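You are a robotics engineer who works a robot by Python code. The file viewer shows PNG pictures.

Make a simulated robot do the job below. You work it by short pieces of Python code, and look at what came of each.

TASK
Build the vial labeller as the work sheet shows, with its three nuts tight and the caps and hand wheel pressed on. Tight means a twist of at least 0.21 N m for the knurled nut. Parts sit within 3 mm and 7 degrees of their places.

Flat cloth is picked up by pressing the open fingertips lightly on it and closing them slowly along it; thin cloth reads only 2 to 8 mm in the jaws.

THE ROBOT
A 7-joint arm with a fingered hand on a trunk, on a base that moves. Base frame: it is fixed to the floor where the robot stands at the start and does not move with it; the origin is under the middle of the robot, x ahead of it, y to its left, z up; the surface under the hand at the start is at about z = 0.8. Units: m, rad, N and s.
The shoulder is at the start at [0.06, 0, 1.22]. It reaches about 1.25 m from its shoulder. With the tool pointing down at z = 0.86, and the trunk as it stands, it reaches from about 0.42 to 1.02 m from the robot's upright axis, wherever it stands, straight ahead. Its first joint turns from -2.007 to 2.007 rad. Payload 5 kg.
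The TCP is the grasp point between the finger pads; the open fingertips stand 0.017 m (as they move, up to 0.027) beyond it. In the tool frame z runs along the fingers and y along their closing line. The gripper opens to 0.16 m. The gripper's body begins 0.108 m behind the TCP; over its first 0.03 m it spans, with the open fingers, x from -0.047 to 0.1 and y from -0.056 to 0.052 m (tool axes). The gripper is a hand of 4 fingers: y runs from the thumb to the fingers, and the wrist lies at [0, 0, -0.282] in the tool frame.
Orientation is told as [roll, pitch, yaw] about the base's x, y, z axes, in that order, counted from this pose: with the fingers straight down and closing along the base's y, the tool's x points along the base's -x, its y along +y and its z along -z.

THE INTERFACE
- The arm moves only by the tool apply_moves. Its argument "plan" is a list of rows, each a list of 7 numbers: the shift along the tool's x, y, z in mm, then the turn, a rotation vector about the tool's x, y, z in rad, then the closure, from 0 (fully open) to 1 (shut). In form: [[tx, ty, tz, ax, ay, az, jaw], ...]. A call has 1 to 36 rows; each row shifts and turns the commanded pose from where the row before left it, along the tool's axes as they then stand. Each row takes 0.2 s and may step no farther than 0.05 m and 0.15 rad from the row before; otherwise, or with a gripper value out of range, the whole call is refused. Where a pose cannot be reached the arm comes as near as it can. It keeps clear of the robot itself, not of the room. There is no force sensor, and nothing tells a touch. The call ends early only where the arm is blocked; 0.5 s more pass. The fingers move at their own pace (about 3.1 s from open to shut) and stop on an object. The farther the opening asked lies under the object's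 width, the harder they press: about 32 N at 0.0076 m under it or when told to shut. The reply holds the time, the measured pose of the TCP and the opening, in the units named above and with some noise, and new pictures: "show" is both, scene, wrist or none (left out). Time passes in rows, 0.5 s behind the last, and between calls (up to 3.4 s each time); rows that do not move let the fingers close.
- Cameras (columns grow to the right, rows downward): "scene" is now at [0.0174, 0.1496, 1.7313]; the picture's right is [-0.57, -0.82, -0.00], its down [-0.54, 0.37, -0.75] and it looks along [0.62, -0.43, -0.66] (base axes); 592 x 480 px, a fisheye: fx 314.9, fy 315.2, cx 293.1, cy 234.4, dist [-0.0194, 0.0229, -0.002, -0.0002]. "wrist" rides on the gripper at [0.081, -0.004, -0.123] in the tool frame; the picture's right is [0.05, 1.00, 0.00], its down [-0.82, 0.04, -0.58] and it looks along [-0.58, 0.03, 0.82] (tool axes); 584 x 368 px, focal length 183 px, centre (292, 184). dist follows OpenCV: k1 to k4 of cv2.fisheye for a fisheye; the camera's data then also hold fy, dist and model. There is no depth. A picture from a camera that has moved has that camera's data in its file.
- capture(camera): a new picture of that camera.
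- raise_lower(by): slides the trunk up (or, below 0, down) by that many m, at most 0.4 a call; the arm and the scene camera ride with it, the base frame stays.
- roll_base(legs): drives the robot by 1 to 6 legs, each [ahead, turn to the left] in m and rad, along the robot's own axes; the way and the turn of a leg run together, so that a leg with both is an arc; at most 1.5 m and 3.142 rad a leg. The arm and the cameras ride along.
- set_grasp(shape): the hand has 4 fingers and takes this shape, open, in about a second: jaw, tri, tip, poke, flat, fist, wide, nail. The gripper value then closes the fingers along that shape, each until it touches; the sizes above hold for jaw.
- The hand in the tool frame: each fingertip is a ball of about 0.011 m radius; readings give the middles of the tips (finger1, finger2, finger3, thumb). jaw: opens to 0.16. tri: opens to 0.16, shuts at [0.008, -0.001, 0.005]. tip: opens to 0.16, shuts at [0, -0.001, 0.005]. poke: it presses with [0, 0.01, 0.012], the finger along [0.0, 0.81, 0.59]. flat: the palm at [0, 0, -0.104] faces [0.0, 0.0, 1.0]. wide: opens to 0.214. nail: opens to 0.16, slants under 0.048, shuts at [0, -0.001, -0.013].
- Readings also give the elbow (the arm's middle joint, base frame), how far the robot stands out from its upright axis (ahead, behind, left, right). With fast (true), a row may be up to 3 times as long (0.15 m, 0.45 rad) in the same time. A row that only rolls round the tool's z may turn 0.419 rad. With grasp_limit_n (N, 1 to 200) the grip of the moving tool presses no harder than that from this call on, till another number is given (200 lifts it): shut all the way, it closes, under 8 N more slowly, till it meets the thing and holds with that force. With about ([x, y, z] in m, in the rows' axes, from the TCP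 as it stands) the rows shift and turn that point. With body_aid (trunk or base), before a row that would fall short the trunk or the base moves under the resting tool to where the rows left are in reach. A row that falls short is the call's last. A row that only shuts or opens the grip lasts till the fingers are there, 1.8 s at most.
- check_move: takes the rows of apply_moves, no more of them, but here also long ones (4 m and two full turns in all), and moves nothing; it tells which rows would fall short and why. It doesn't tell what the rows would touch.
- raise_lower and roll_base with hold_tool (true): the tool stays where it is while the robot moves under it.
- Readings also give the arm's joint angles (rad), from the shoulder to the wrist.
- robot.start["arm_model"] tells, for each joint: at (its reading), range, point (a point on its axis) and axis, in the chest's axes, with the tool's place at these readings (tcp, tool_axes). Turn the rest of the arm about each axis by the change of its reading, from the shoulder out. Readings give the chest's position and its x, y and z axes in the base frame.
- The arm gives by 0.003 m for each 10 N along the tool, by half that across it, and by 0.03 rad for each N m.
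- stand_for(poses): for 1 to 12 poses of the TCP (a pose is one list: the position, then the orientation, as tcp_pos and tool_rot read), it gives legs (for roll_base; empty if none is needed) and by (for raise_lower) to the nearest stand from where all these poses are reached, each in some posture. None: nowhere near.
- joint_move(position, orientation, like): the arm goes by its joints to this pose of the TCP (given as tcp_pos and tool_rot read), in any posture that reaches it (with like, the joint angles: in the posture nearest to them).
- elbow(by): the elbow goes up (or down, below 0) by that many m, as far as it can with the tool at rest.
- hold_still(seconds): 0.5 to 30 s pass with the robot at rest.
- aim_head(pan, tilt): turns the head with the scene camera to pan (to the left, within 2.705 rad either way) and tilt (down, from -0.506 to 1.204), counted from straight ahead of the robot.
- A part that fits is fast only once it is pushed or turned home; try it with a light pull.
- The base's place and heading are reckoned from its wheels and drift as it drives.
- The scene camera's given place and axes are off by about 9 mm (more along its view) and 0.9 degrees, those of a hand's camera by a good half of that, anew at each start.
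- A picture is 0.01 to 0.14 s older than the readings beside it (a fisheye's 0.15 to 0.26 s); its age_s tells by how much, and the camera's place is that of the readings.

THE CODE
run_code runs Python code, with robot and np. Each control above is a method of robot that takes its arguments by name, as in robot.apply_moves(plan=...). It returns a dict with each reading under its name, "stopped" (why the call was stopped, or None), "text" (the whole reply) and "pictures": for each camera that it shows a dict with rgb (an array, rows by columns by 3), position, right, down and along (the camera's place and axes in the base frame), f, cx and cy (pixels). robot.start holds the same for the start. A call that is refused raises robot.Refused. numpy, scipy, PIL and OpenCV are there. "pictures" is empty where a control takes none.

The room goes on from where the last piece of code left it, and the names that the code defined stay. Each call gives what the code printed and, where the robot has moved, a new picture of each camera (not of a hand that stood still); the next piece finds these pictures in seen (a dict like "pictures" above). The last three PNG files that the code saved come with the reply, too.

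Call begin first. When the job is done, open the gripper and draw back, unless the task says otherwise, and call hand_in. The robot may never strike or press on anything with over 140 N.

Request:
begin()

```text
The code runs in /workdir/runs/start0.
time_s: 0.0
tcp_pos: [0.3368, -0.5424, 1.0393]
tool_rot: [-0.001, -0.002, -0.001]
finger_gap: 0.1598
shape: jaw
fingertips: [[0.0308, 0.0898, 0.0068], [0.0003, 0.0896, 0.0071], [-0.0302, 0.0894, 0.0068], [0.0003, -0.0923, 0.0042]]
joint angles: [1.543, 0.555, 0.562, 1.932, -0.415, 0.77, -2.314]
elbow: [0.0931, -0.2932, 1.6237]
trunk travel left (down, up): [-0.575, 0.415]
robot x, y, heading: [-0.0009, 0.0018, 0.001]
stands out: [0.406, 0.31, 0.35, 0.651]
chest position: [0.0008, 0.0005, 1.219]
chest axes: [[1.0, 0.0, 0.0], [0.0, 1.0, 0.0002], [0.0, -0.0002, 1.0]]
head pan, tilt: [-0.604, 0.717]
at 0 s; pictures: scene, wrist
```

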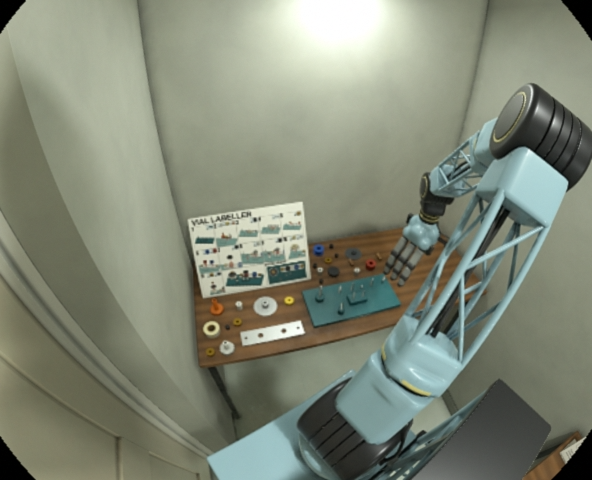

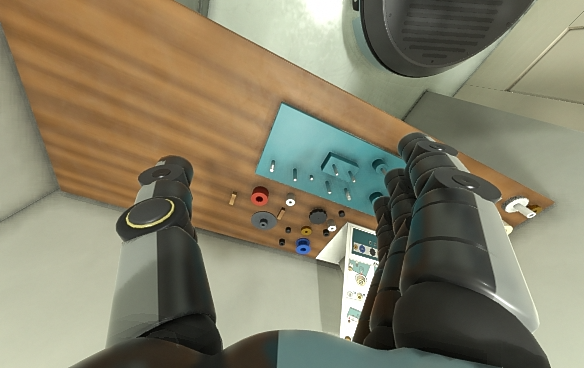

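```python
import numpy as np, cv2
from PIL import Image
s=robot.start
for k,v in s.items():
    if k not in('pictures','text'): print(k,v)
for c,p in s['pictures'].items():
    print(c,{k:(v if k!='rgb' else v.shape) for k,v in p.items()})
im=Image.fromarray(s['pictures']['scene']['rgb']).crop((170,190,420,380)).resize((1250,950),Image.LANCZOS);im.save('a.png')
print([m for m in dir(robot) if not m.startswith('_')])
```

```text
stopped None
time_s 0.0
tcp_pos [0.3368, -0.5424, 1.0393]
tool_rot [-0.001, -0.002, -0.001]
finger_gap 0.1598
shape jaw
fingertips [[0.0308, 0.0898, 0.0068], [0.0003, 0.0896, 0.0071], [-0.0302, 0.0894, 0.0068], [0.0003, -0.0923, 0.0042]]
joint angles [1.543, 0.555, 0.562, 1.932, -0.415, 0.77, -2.314]
elbow [0.0931, -0.2932, 1.6237]
trunk travel left (down, up) [-0.575, 0.415]
robot x, y, heading [-0.0009, 0.0018, 0.001]
stands out [0.406, 0.31, 0.35, 0.651]
chest position [0.0008, 0.0005, 1.219]
chest axes [[1.0, 0.0, 0.0], [0.0, 1.0, 0.0002], [0.0, -0.0002, 1.0]]
head pan, tilt [-0.604, 0.717]
arm_model {'at': [1.54217, 0.55432, 0.56217, 1.93243, -0.41574, 0.77021, -2.31448], 'range': [[-1.95477, 1.95477], [-0.31416, 2.70526], [-2.56563, 2.56563], [0.03491, 2.56563], [-2.86234, 2.86234], [-2.00713, 2.00713], [-3.00197, 3.00197]], 'point': [[0.06, 0.0002, -0.0999], [0.06, 0.0002, 0.0001], [0.0622, -0.0786, 0.1274], [0.0914, -0.2928, 0.4054], [0.176, -0.3944, 0.3271], [0.3365, -0.5424, 0.1024], [0.3365, -0.5425, 0.0324]], 'axis': [[0.0, -0.0002, -1.0], [0.9996, 0.0286, 0.0], [0.0151, -0.5259, 0.8504], [0.8327, 0.4774, 0.2805], [0.5123, -0.4723, -0.7173], [0.677, 0.736, -0.0011], [-0.0002, -0.0013, -1.0]], 'slides': [False, False, False, False, False, False, False], 'tcp': [0.3365, -0.5427, -0.1793], 'tool_axes': [[-1.0, 0.0, 0.0002], [0.0, 1.0, -0.0013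], [-0.0002, -0.0013, -1.0]]}
scene {'position': array([0.0174, 0.1496, 1.7313]), 'right': array([-5.676e-01, -8.233e-01, -1.000e-04]), 'down': array([-0.541 ,  0.3731, -0.7538]), 'along': array([ 0.6206, -0.4278, -0.6571]), 'f': 314.9, 'cx': 293.1, 'cy': 234.4, 'fy': 315.2, 'dist': array([-0.0194,  0.0229, -0.002 , -0.0002]), 'model': 'fisheye', 'age_s': 0.219, 'rgb': (480, 592, 3)}
wrist {'position': array([ 0.2545, -0.5466,  1.1627]), 'right': array([-0.052 ,  0.9987, -0.0013]), 'down': array([0.8156, 0.0433, 0.5769]), 'along': array([ 0.5762,  0.029 , -0.8167]), 'f': 182.9, 'cx': 292.0, 'cy': 184.0, 'age_s': 0.049, 'rgb': (368, 584, 3)}
['Refused', 'start']
at 0 s; pictures: a.png
```

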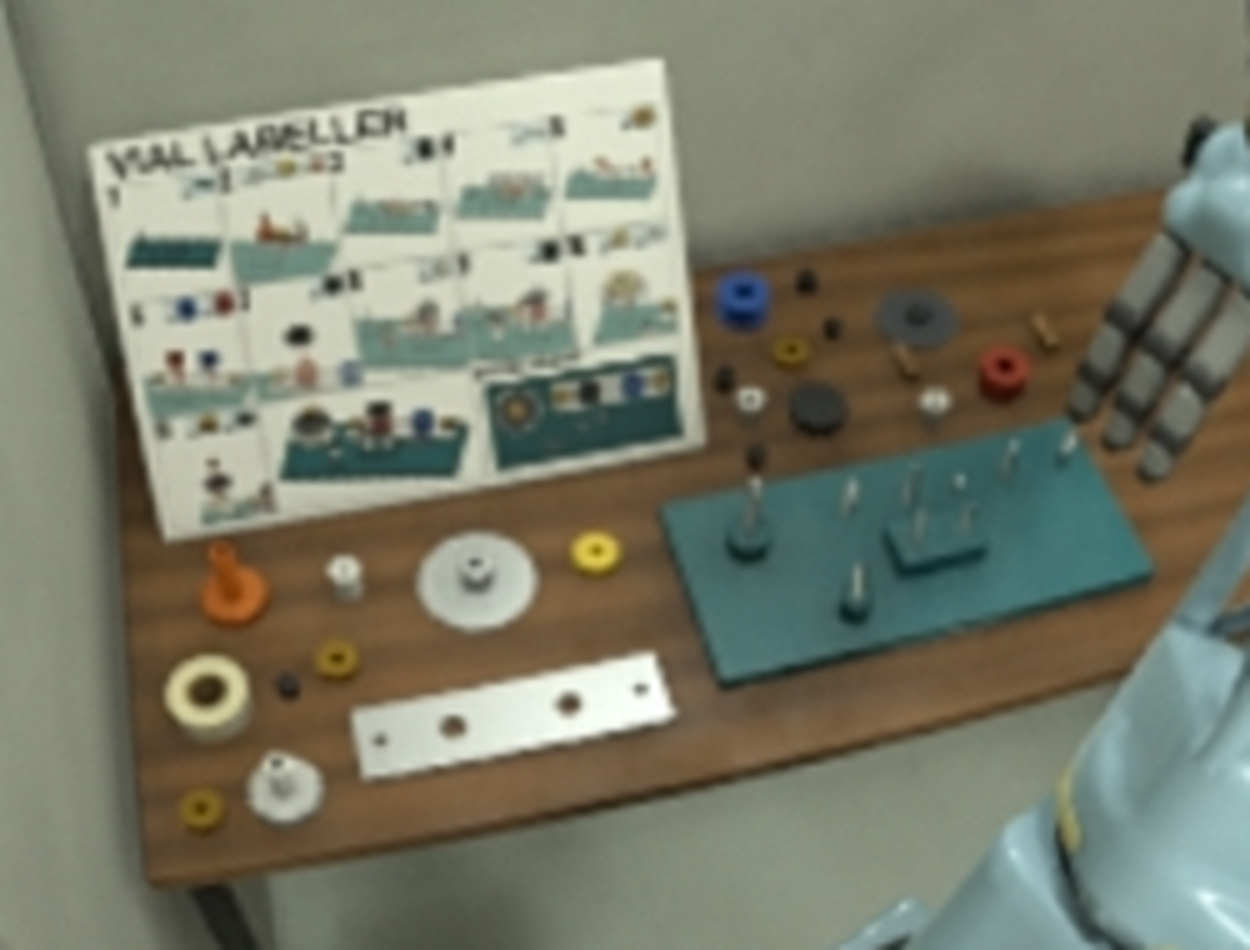

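```python
from scipy.spatial.transform import Rotation as Rot
R0=np.diag([-1.,1,-1])
def Rof(rpy): return Rot.from_euler('xyz',rpy).as_matrix()@R0
def rpyof(R): return Rot.from_matrix(R@R0).as_euler('xyz')
def ray(p,u,v):
    if p.get('model')=='fisheye':
        K=np.array([[p['f'],0,p['cx']],[0,p['fy'],p['cy']],[0,0,1]])
        x,y=cv2.fisheye.undistortPoints(np.array([[[u,v]]],float),K,np.array(p['dist']))[0,0]
    else: x,y=(u-p['cx'])/p['f'],(v-p['cy'])/p['f']
    d=np.array(p['right'])*x+np.array(p['down'])*y+np.array(p['along'])
    return d/np.linalg.norm(d)
def onz(p,u,v,z):
    d=ray(p,u,v);o=np.array(p['position']);return o+d*(z-o[2])/d[2]
def proj(p,P):
    q=np.atleast_2d(P)-np.array(p['position'])
    c=np.stack([q@p['right'],q@p['down'],q@p['along']],1)
    if p.get('model')=='fisheye':
        r=np.hypot(c[:,0],c[:,1]);th=np.arctan2(r,c[:,2]);k=p['dist']
        td=th*(1+k[0]*th**2+k[1]*th**4+k[2]*th**6+k[3]*th**8)
        return np.stack([p['cx']+p['f']*td*c[:,0]/r,p['cy']+p['fy']*td*c[:,1]/r],1)
    return np.stack([p['cx']+p['f']*c[:,0]/c[:,2],p['cy']+p['f']*c[:,1]/c[:,2]],1)
p=s['pictures']['scene']
pts=dict(sheetBL=(165,540),sheetBR=(705,445),plateFL=(662,508),plateFR=(1068,422),plateNR=(1152,572),plateNL=(722,683),tabNL=(150,885),tabF=(700,270),tabF2=(1160,190),tabN2=(1100,685),orange=(235,600),roll=(208,705),nut=(200,810),barL=(365,745),barR=(665,685),blue=(742,310),red=(1003,380),dowel=(1045,330))
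for k,(u,v) in pts.items(): print(k,onz(p,170+u/5,190+v/5,0.8).round(3))
for k,(u,v) in dict(TL=(88,148),TR=(660,58)).items(): print(k,[onz(p,170+u/5,190+v/5,z).round(3) for z in (1.0,1.05,1.1,1.15)])
```

```text
sheetBL [0.789 0.032 0.8  ]
sheetBR [ 0.64  -0.364  0.8  ]
plateFL [ 0.608 -0.3    0.8  ]
plateFR [ 0.486 -0.619  0.8  ]
plateNR [ 0.338 -0.562  0.8  ]
plateNL [ 0.457 -0.243  0.8  ]
tabNL [0.53  0.162 0.8  ]
tabF [ 0.803 -0.481  0.8  ]
tabF2 [ 0.638 -0.915  0.8  ]
tabN2 [ 0.293 -0.456  0.8  ]
orange [0.709 0.01  0.8  ]
roll [0.637 0.066 0.8  ]
nut [0.564 0.108 0.8  ]
barL [ 0.551 -0.013  0.8  ]
barR [ 0.478 -0.209  0.8  ]
blue [ 0.743 -0.481  0.8  ]
red [ 0.552 -0.608  0.8  ]
dowel [ 0.572 -0.68   0.8  ]
TL [array([ 1.014, -0.037,  1.   ]), array([ 0.946, -0.025,  1.05 ]), array([ 0.878, -0.012,  1.1  ]), array([8.10e-01, 1.00e-03, 1.15e+00])]
TR [array([ 0.853, -0.47 ,  1.   ]), array([ 0.796, -0.428,  1.05 ]), array([ 0.739, -0.385,  1.1  ]), array([ 0.682, -0.343,  1.15 ])]
at 0 s; pictures: none, as the robot has not moved
```

```python
import time, pickle
class S: pass
st=S(); st.r=robot.start; st.p=np.array(s['tcp_pos']); st.R=Rof(s['tool_rot']); st.g=0.0
def upd(r,sync=False):
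    st.r=r
    if sync: st.p=np.array(r['tcp_pos']); st.R=Rof(r['tool_rot'])
    return r
def rows_to(p0,Ra,p1,Rb,g0,g1,step=0.04,rstep=0.12,n=None):
    rv=Rot.from_matrix(Ra.T@Rb).as_rotvec()
    if n is None: n=max(1,int(np.ceil(np.linalg.norm(p1-p0)/step-1e-9)),int(np.ceil(np.linalg.norm(rv)/rstep-1e-9)))
    rows=[];R=Ra.copy()
    for i in range(n):
        d=R.T@(p1-p0)/n*1000
        rows.append([*map(float,d),*map(float,rv/n),float(g0+(g1-g0)*(i+1)/n)])
        R=R@Rot.from_rotvec(rv/n).as_matrix()
    return rows
def go(p=None,R=None,g=None,step=0.04,rstep=0.12,show=None,n=None,wait=0,quiet=False,**kw):
    p=st.p.copy() if p is None else np.array(p,float); R=st.R if R is None else R; g=st.g if g is None else g
    rows=rows_to(st.p,st.R,p,R,g,g,step,rstep,n)+[[0,0,0,0,0,0,float(g)]]*wait
    while rows:
        a=dict(plan=rows[:36],**kw); rows=rows[36:]
        if show and not rows: a['show']=show
        r=robot.apply_moves(**a); upd(r)
        if r['stopped']:
            print('STOPPED',r['stopped']); upd(r,True); st.g=g; return r
    st.p=p; st.R=R; st.g=g
    if not quiet: rep()
    return r
def rep():
    r=st.r
    print('tcp',r['tcp_pos'],'err mm',((np.array(r['tcp_pos'])-st.p)*1000).round(1),'rot',r['tool_rot'],'gap',r['finger_gap'],'t',r['time_s'])
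def sv(p,name,box=None,k=2,rot=False):
    im=Image.fromarray(p['rgb'] if isinstance(p,dict) else p)
    if box: im=im.crop(box)
    im=im.resize((int(im.width*k),int(im.height*k)),Image.LANCZOS)
    if rot: im=im.rotate(180)
    im.save(name)
YAW=-0.36
R=Rof([0,-0.6,YAW]); print(R.round(2))
tgt=np.array([0.62,-0.14,1.0])
print(robot.check_move(plan=rows_to(st.p,st.R,tgt,R,0,0))['text'])
```

```text
[[-0.77  0.35  0.53]
 [ 0.29  0.94 -0.2 ]
 [-0.56  0.   -0.83]]
every row is in reach
fingertips at the last pose, as now bent (base frame): [[0.631, -0.048, 0.978], [0.654, -0.057, 0.995], [0.677, -0.066, 1.012], [0.589, -0.227, 0.997]]
at 0 s; pictures: scene, wrist
```

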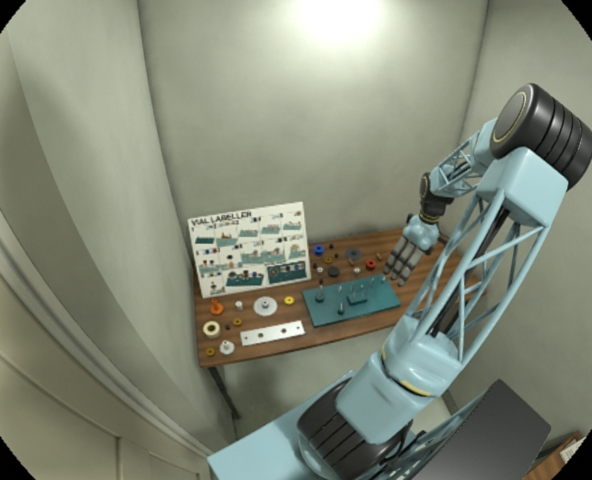

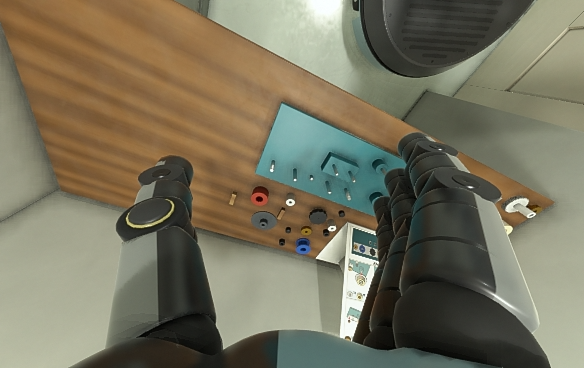

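```python
R=Rof([0,-0.7,YAW])
r=go([0.62,-0.13,1.02],R,show='both')
sv(r['pictures']['wrist'],'a.png',k=2.5,rot=True)
print(r['text'])
```

```text
tcp [0.6192, -0.1303, 1.0206] err mm [-0.8 -0.3  0.6] rot [-0.002, -0.699, -0.36] gap 0.1598 t 3.3
time_s: 3.3
tcp_pos: [0.6192, -0.1303, 1.0206]
tool_rot: [-0.002, -0.699, -0.36]
finger_gap: 0.1598
shape: jaw
fingertips: [[0.0299, 0.0906, 0.0066], [-0.0002, 0.0894, 0.0061], [-0.0299, 0.0899, 0.0066], [0.0003, -0.0923, 0.0042]]
joint angles: [0.469, 0.401, 0.333, 2.477, 0.52, -0.473, -1.972]
elbow: [0.2755, -0.0929, 1.6611]
joints allow a turn about the tool's z of: [6.283, -3.491]
trunk travel left (down, up): [-0.575, 0.415]
robot x, y, heading: [-0.0009, 0.0018, 0.001]
stands out: [0.694, 0.31, 0.35, 0.35]
chest position: [0.0006, 0.0007, 1.2187]
chest axes: [[1.0, -0.0002, 0.0002], [0.0002, 1.0, 0.0], [-0.0002, 0.0, 1.0]]
head pan, tilt: [-0.604, 0.717]
at 3 s; pictures: scene, wrist, a.png
```

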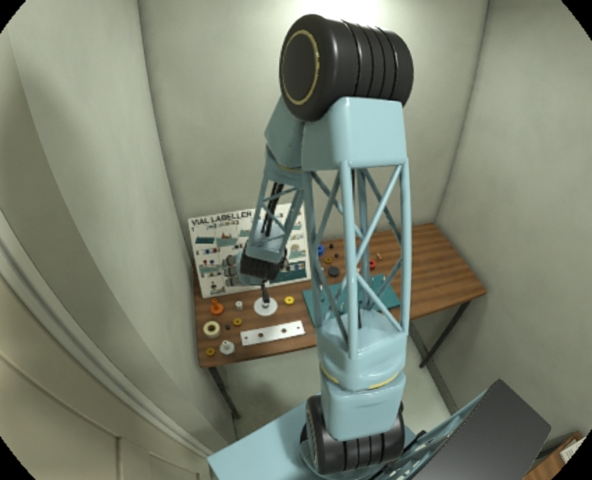

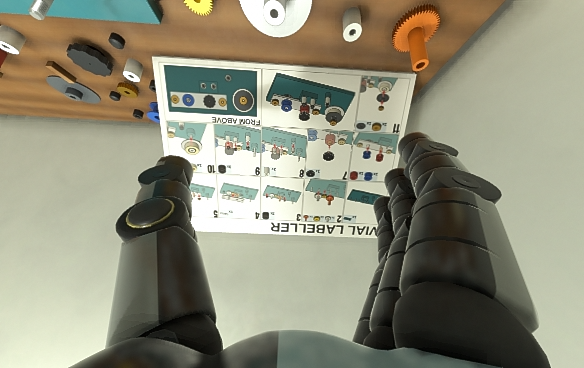

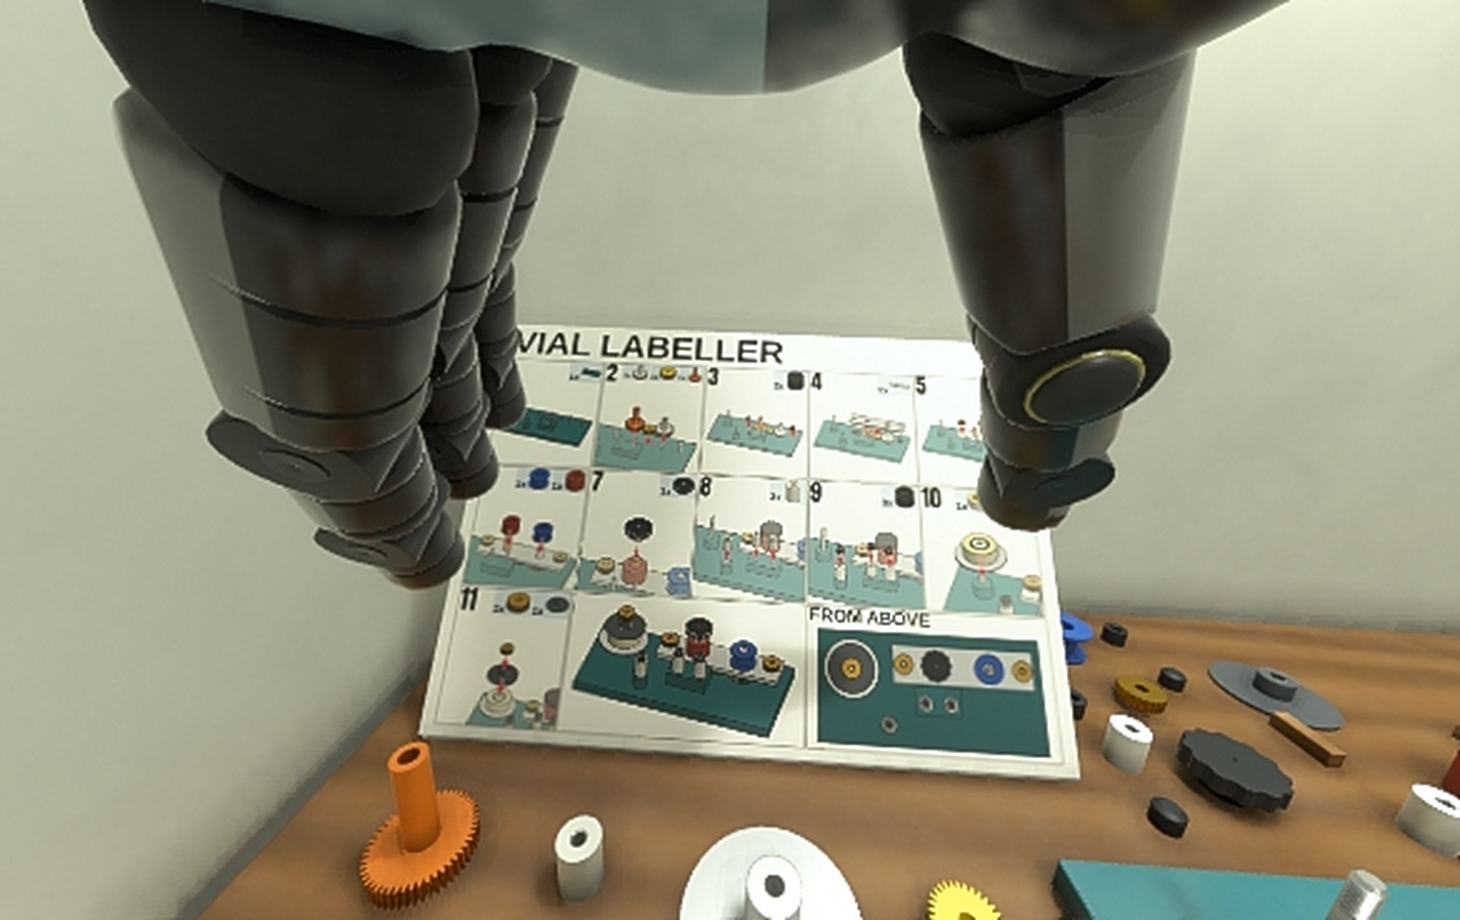

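```python
w=r['pictures']['wrist']
def tri(obs):
    A=np.zeros((3,3));b=np.zeros(3)
    for p,u,v in obs:
        d=ray(p,u,v);M=np.eye(3)-np.outer(d,d);A+=M;b+=M@np.array(p['position'])
    P=np.linalg.solve(A,b)
    return P,[float(np.linalg.norm(proj(p,P)[0]-[u,v]).round(1)) for p,u,v in obs]
f=lambda x,y:(584-x/2.5,368-y/2.5)
sc=s['pictures']['scene']; g_=lambda u,v:(170+u/5,190+v/5)
print('BL',tri([(w,*f(418,735)),(sc,*g_(165,540))]))
print('BR',tri([(w,*f(1080,777)),(sc,*g_(705,445))]))
print('R of title',tri([(w,*f(783,362)),(sc,*g_(408,133))]))
print('orange top',tri([(w,*f(410,755)),(sc,*g_(223,550))]))
print(onz(w,*f(418,735),0.8),onz(w,*f(1080,777),0.8))
```

```text
BL (array([0.79637618, 0.0313893 , 0.78977206]), [0.8, 0.3])
BR (array([ 0.61731165, -0.34675081,  0.82940858]), [2.1, 0.6])
R of title (array([ 0.82514401, -0.2347932 ,  1.04646522]), [3.1, 1.7])
orange top (array([0.71544358, 0.00607986, 0.84987318]), [1.1, 0.3])
[0.78332375 0.02717839 0.8       ] [ 0.63112096 -0.37773281  0.8       ]
at 3 s; pictures: none, as the robot has not moved
```

```python
SO=np.array([0.786,0.029,0.8]); U=np.array([np.sin(YAW),-np.cos(YAW),0]); V=np.array([np.cos(YAW),np.sin(YAW),0]); Z=np.array([0,0,1.])
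lean=np.radians(26); SB=V*np.sin(lean)+Z*np.cos(lean); SN=V*np.cos(lean)-Z*np.sin(lean)
def rect(p,O,A,B,ar,br,res):
    a=np.arange(ar[0],ar[1],res); b=np.arange(br[1],br[0],-res)
    aa,bb=np.meshgrid(a,b); P=O+aa.reshape(-1,1)*A+bb.reshape(-1,1)*B
    uv=proj(p,P).astype(np.float32).reshape(len(b),len(a),2)
    return cv2.remap(p['rgb'],uv[...,0],uv[...,1],cv2.INTER_CUBIC)
Rs=Rof([0,-(np.pi/2-lean),YAW])
CAM=np.array([0.081,-0.004,-0.123])
def sheetview(a,b,d=0.19):
    c=SO+a*U+b*SB-d*SN
    r=go(c-Rs@CAM,Rs,show='wrist',wait=1); return r['pictures']['wrist']
c=SO+0.21*U+0.17*SB-0.21*SN; print(c-Rs@CAM)
print(robot.check_move(plan=rows_to(st.p,st.R,c-Rs@CAM,Rs,0,0))['text'])
w1=sheetview(0.21,0.17,0.21)
sv(rect(w1,SO,U,SB,(-0.02,0.45),(0.0,0.34),0.0004),'a.png',k=1)
```

```text
[ 0.74322679 -0.17500977  1.0637356 ]
every row is in reach
fingertips at the last pose, as now bent (base frame): [[0.767, -0.088, 1.034], [0.779, -0.093, 1.061], [0.792, -0.098, 1.088], [0.714, -0.263, 1.062]]
tcp [0.7439, -0.1744, 1.0646] err mm [0.7 0.6 0.9] rot [-0.003, -1.109, -0.36] gap 0.1598 t 4.8
at 5 s; pictures: scene, wrist, a.png
```

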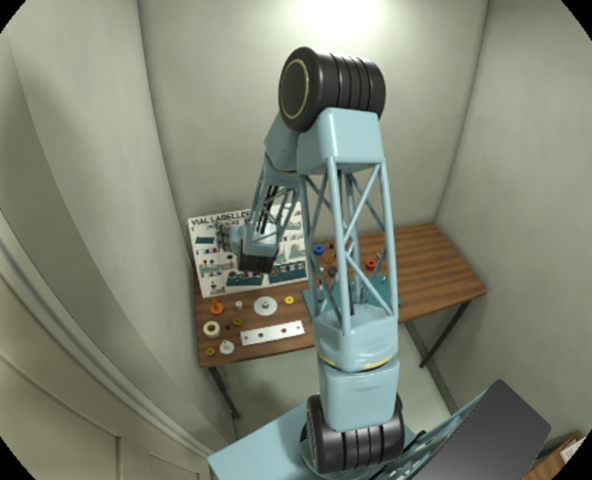

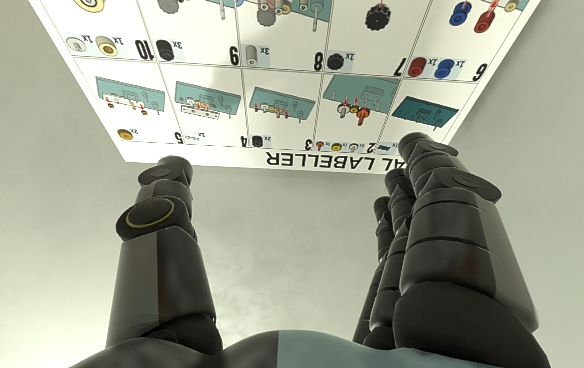

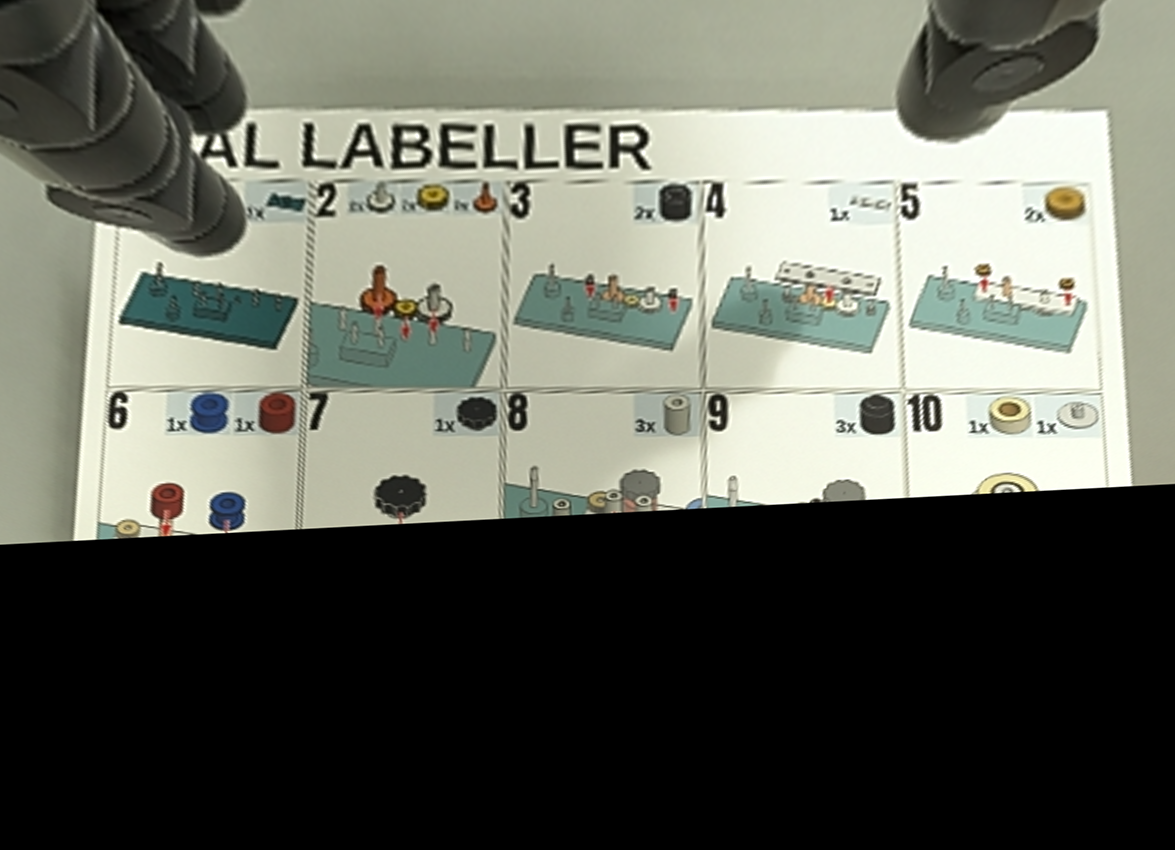

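```python
def planefit(pa,pb,x0,ar,br):
    from scipy.optimize import minimize
    def mk(x):
        l=x[1];y=x[2]; U_=np.array([np.sin(y),-np.cos(y),0]);V_=np.array([np.cos(y),np.sin(y),0])
        return SO+V*x[0],U_,V_*np.sin(l)+Z*np.cos(l)
    def cost(x):
        O,A,B=mk(x)
        a=cv2.GaussianBlur(rect(pa,O,A,B,ar,br,0.001).astype(np.float32),(0,0),2);b=cv2.GaussianBlur(rect(pb,O,A,B,ar,br,0.001).astype(np.float32),(0,0),2)
        a-=cv2.GaussianBlur(a,(0,0),12);b-=cv2.GaussianBlur(b,(0,0),12)
        return -(a*b).sum()/np.sqrt((a*a).sum()*(b*b).sum())
    best=min(((cost([d,l,YAW]),d,l) for d in np.arange(-0.03,0.03,0.005) for l in np.radians(np.arange(20,38,2))))
    o=minimize(cost,[best[1],best[2],YAW],method='Nelder-Mead',options=dict(initial_simplex=np.array([best[1],best[2],YAW])+np.vstack([np.zeros(3),np.diag([.004,.02,.02])])))
    return o.x,o.fun,mk(o.x)
x,c,(SO2,SU,SB2)=planefit(w,w1,None,(0.1,0.33),(0.15,0.29)); print(x,np.degrees(x[1]),c)
sv(rect(w,SO2,SU,SB2,(-0.02,0.45),(-0.02,0.34),0.0004),'a.png',k=1)
```

```text
[-0.00499444  0.55012689 -0.40876152] 31.519948714286034 -0.9464737176895142
at 5 s; pictures: a.png
```

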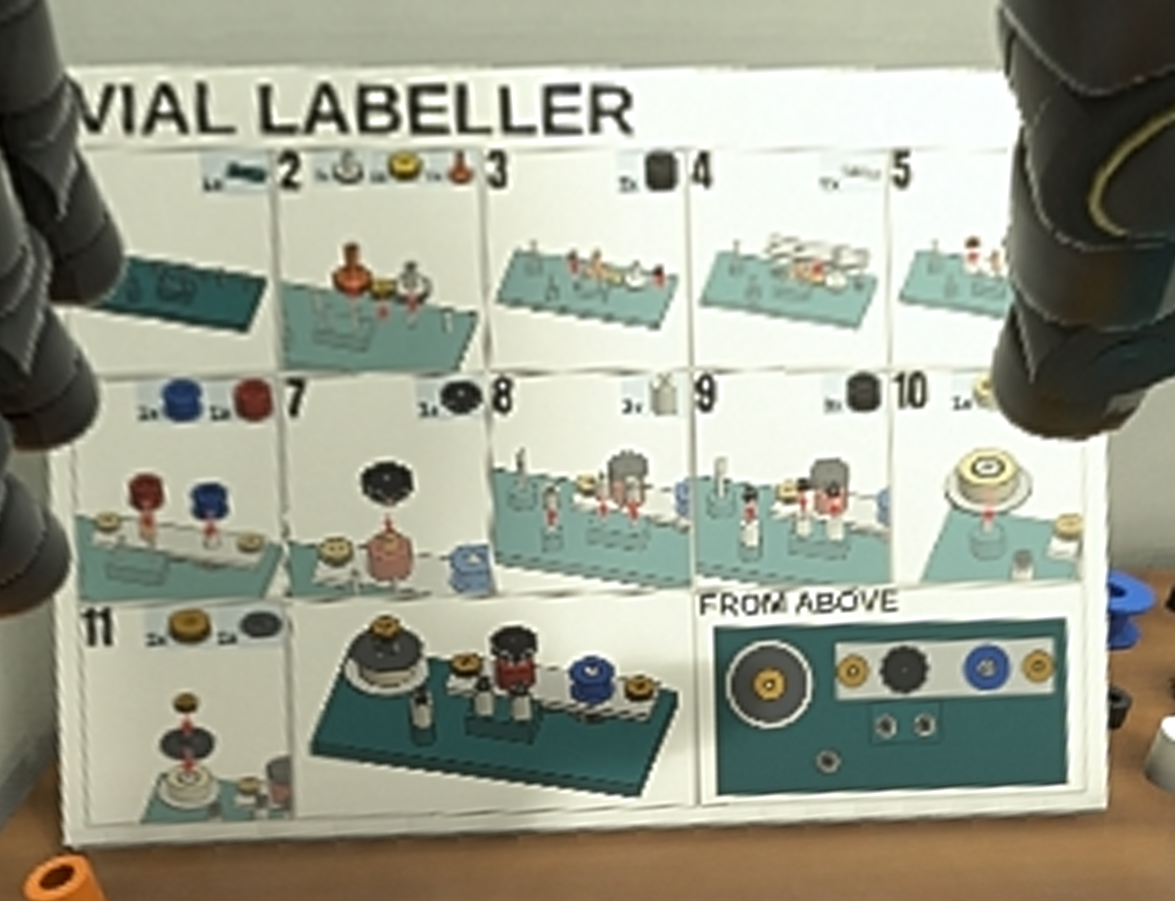

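```python
lean=np.radians(29.5); SB=V*np.sin(lean)+Z*np.cos(lean); SN=V*np.cos(lean)-Z*np.sin(lean); SO=np.array([0.786,0.029,0.8])-0.003*V
Rs=Rof([0,-(np.pi/2-lean),YAW])
views={}
for i,a in enumerate([0.12,0.21,0.32]):
    views[a,0.225]=p=sheetview(a,0.225,0.172)
    sv(rect(p,SO,U,SB,(a-0.11,a+0.11),(0.18,0.285),0.00015),f'{"abc"[i]}.png',k=1)
```

```text
tcp [0.8431, -0.1166, 1.0897] err mm [-0.3 -0.  -0.8] rot [-0.004, -1.056, -0.36] gap 0.1598 t 6.0
tcp [0.8106, -0.2026, 1.0904] err mm [-1.1 -1.8 -0.1] rot [-0.002, -1.058, -0.362] gap 0.1598 t 7.2
tcp [0.7733, -0.3055, 1.0908] err mm [ 0.3 -1.8  0.3] rot [-0.002, -1.058, -0.36] gap 0.1598 t 8.4
at 8 s; pictures: scene, wrist, a.png, b.png, c.png
```

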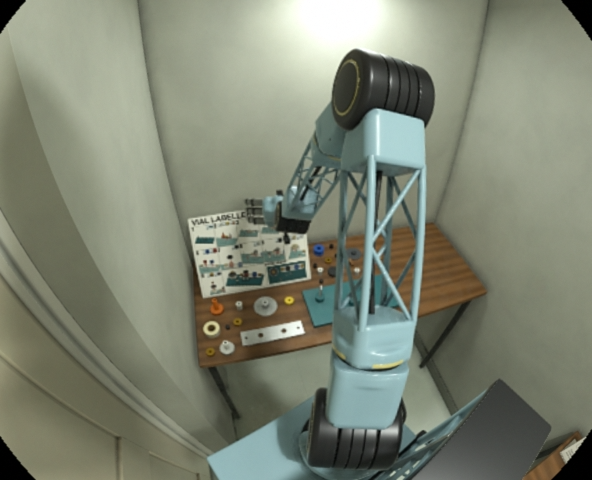

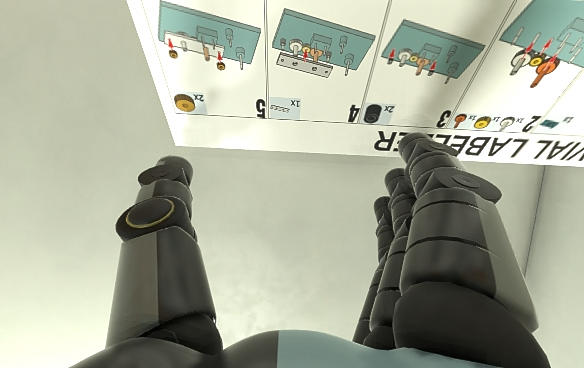

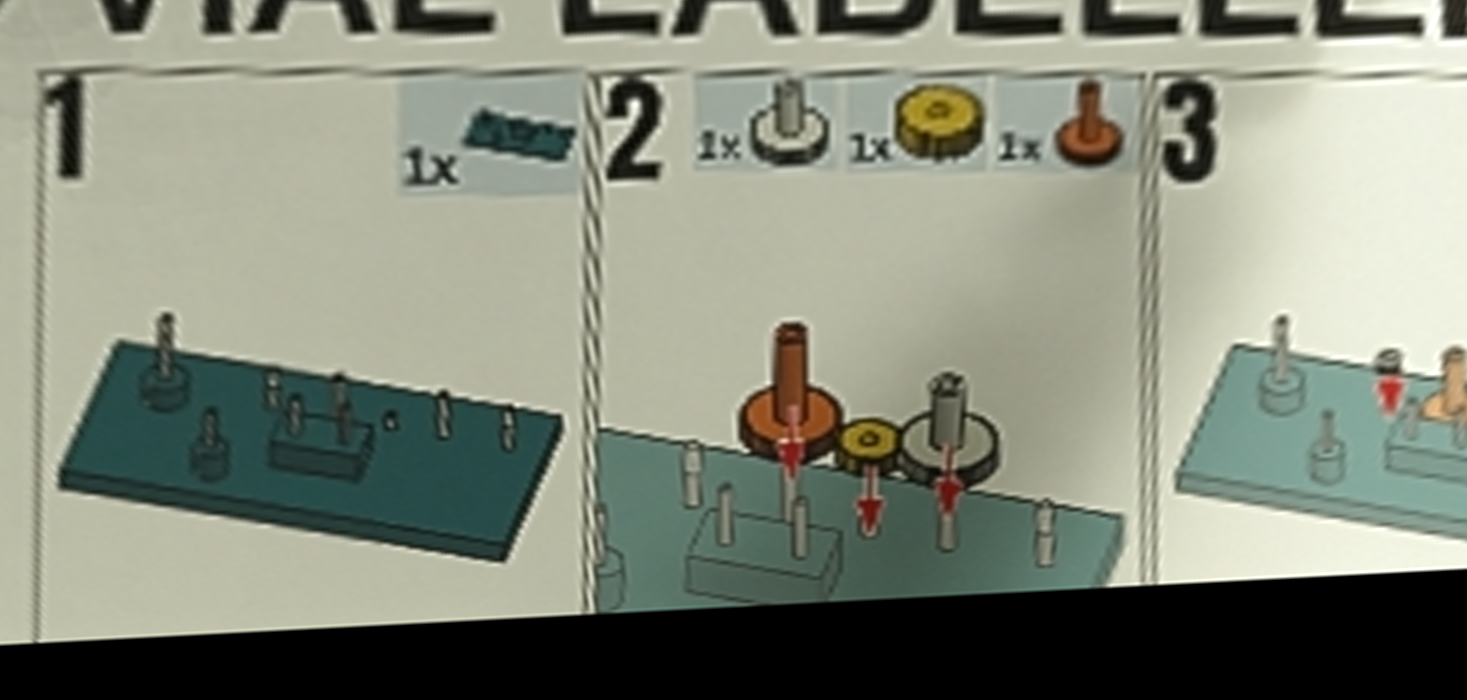

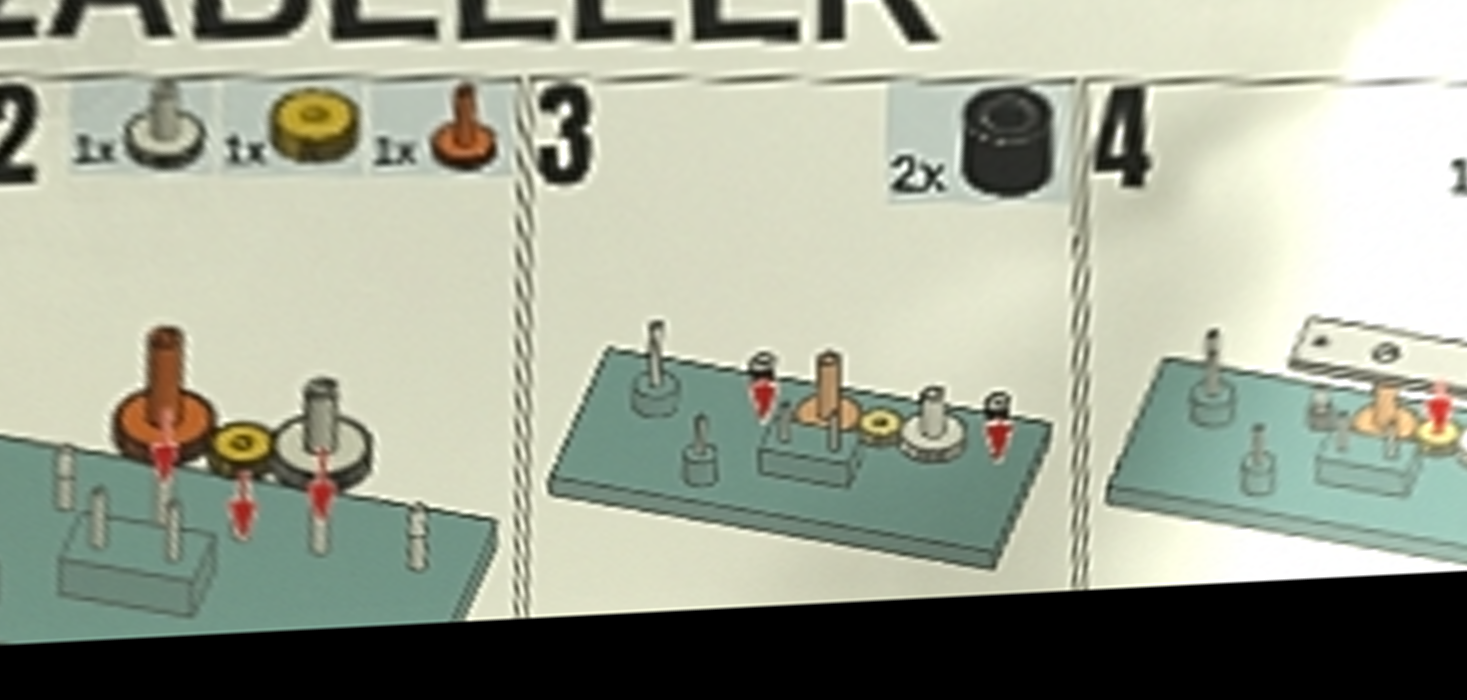

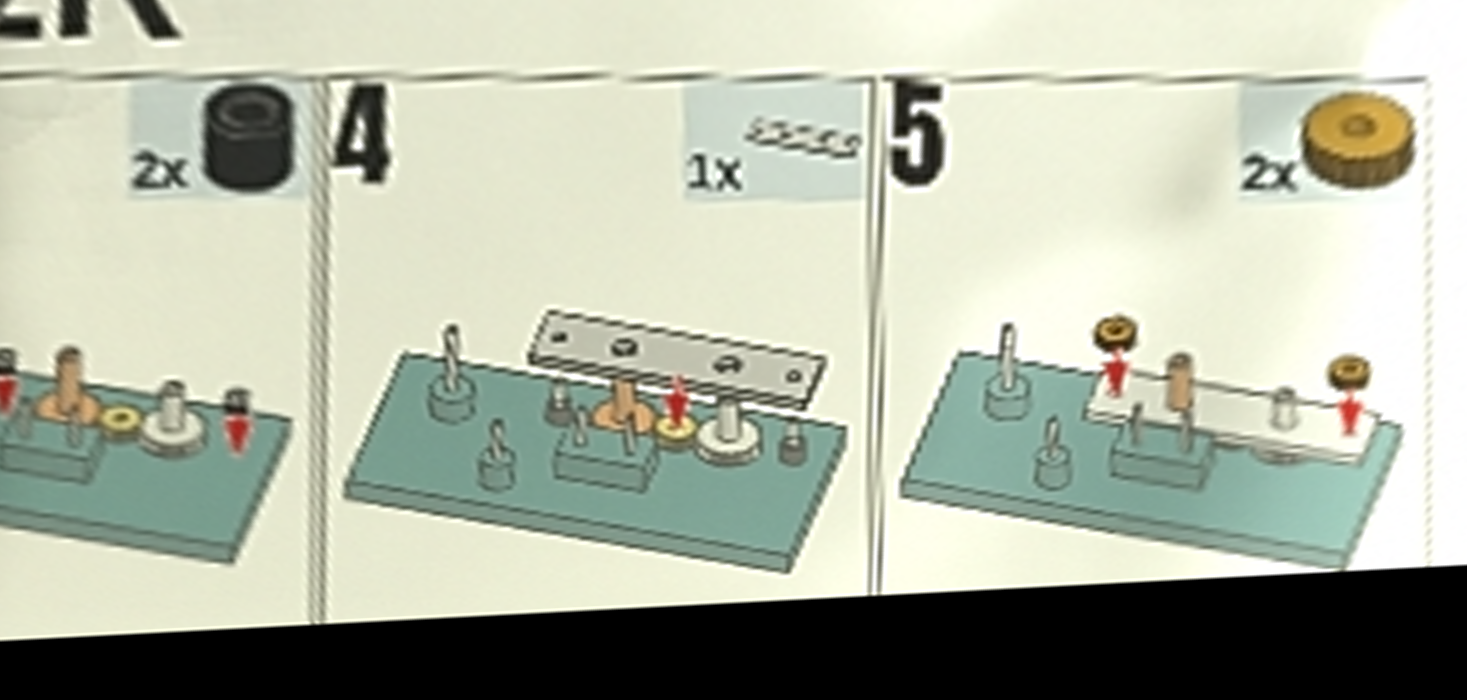

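```python
for i,a in enumerate([0.33,0.22,0.11]):
    views[a,0.125]=p=sheetview(a,0.125,0.172)
    sv(rect(p,SO,U,SB,(a-0.11,a+0.11),(0.085,0.195),0.00015),f'{"cba"[i]}.png',k=1)
```

```text
tcp [0.7215, -0.2948, 1.0034] err mm [-1.9  1.  -0. ] rot [-0.004, -1.061, -0.36] gap 0.1598 t 9.5
tcp [0.7604, -0.1932, 1.002] err mm [-1.7 -0.4 -1.4] rot [-0.003, -1.057, -0.36] gap 0.1598 t 10.6
tcp [0.799, -0.09, 1.0044] err mm [-1.9 -0.1  1. ] rot [-0.005, -1.057, -0.358] gap 0.1598 t 11.8
at 12 s; pictures: scene, wrist, c.png, b.png, a.png
```

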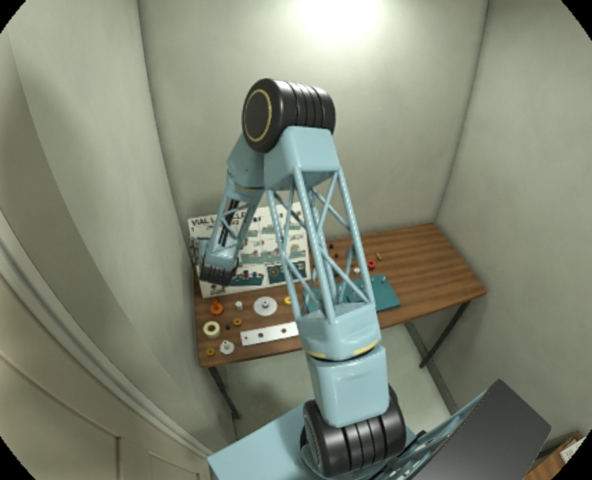

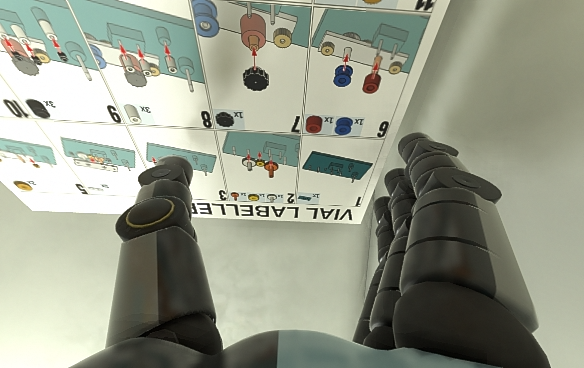

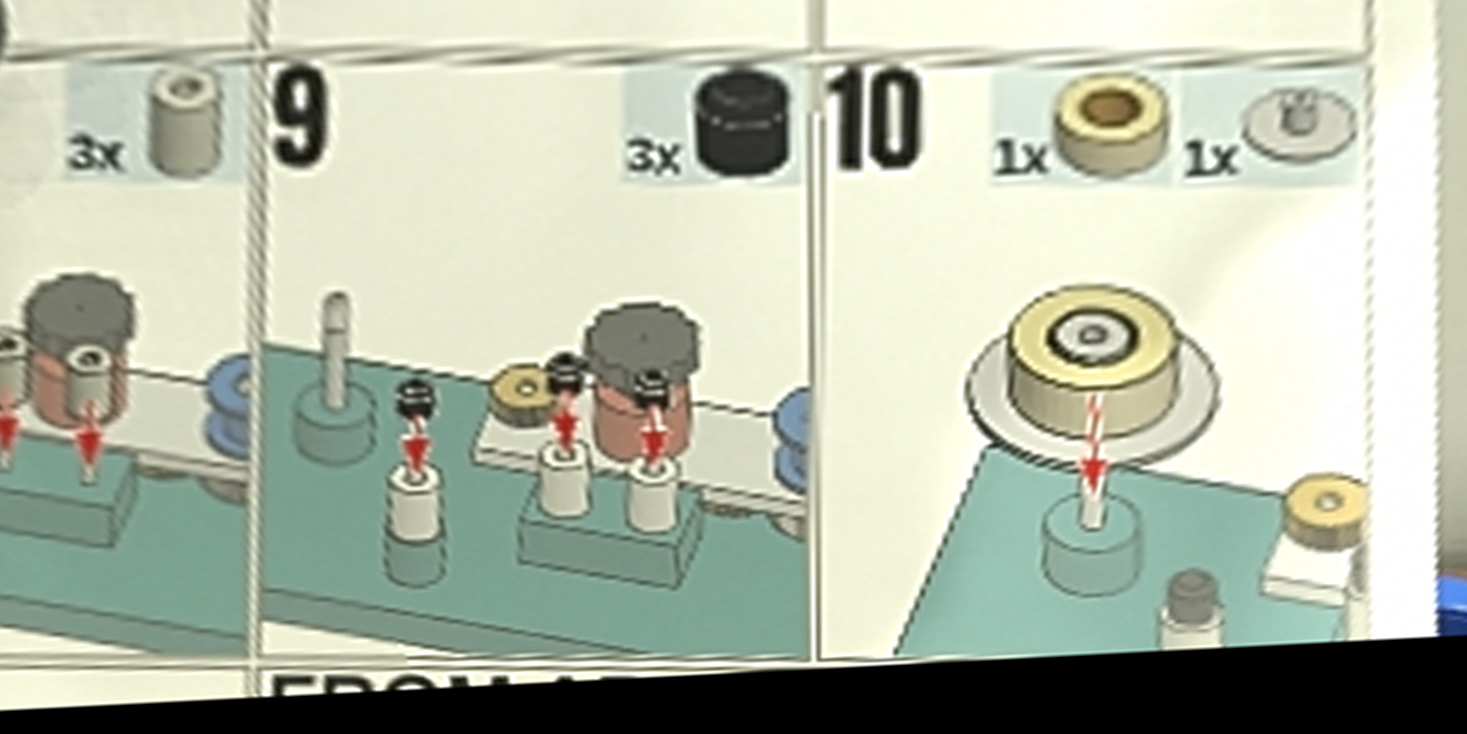

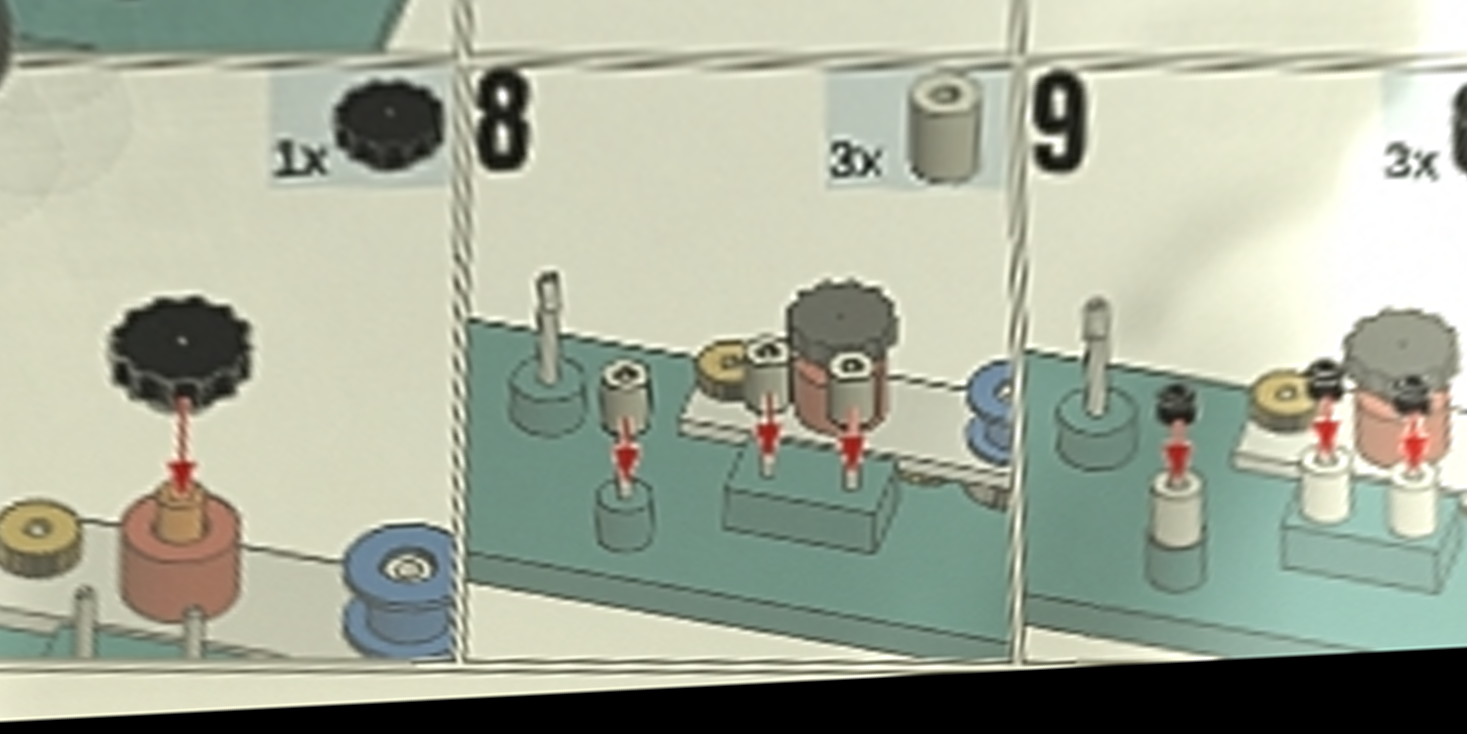

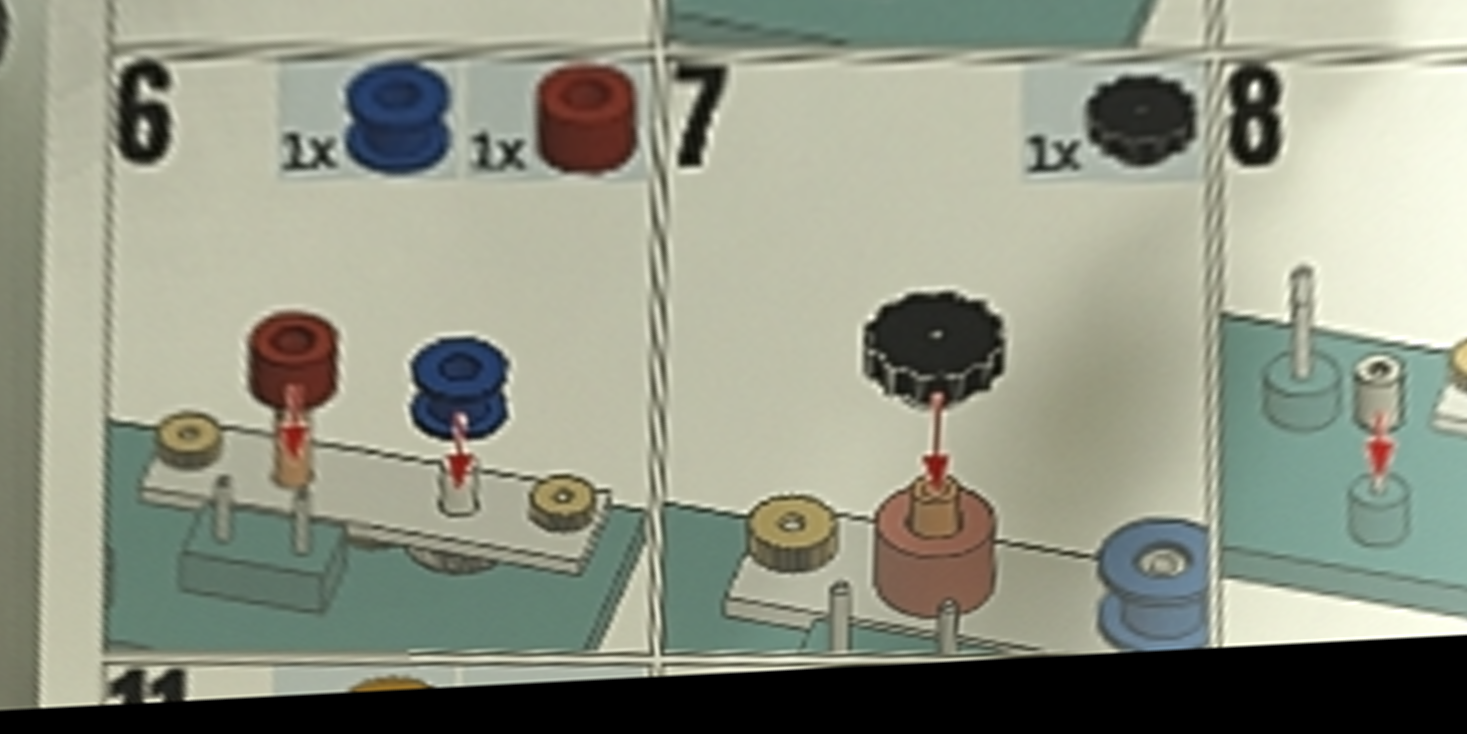

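```python
for i,a in enumerate([0.09,0.18,0.33]):
    views[a,0.045]=p=sheetview(a,0.045,0.175)
    sv(rect(p,SO,U,SB,(a-0.10,a+0.10),(0.0,0.10),0.00015),f'{"abc"[i]}.png',k=1)
```

```text
tcp [0.7662, -0.0549, 0.9358] err mm [-2.4  1.4  0.5] rot [-0.003, -1.057, -0.358] gap 0.1598 t 12.8
tcp [0.7343, -0.1399, 0.9362] err mm [-2.6  0.7  0.9] rot [-0.003, -1.057, -0.36] gap 0.1598 t 14.1
tcp [0.6817, -0.2798, 0.9365] err mm [-2.4  1.2  1.2] rot [-0.003, -1.057, -0.358] gap 0.1598 t 15.5
at 15 s; pictures: scene, wrist, a.png, b.png, c.png
```

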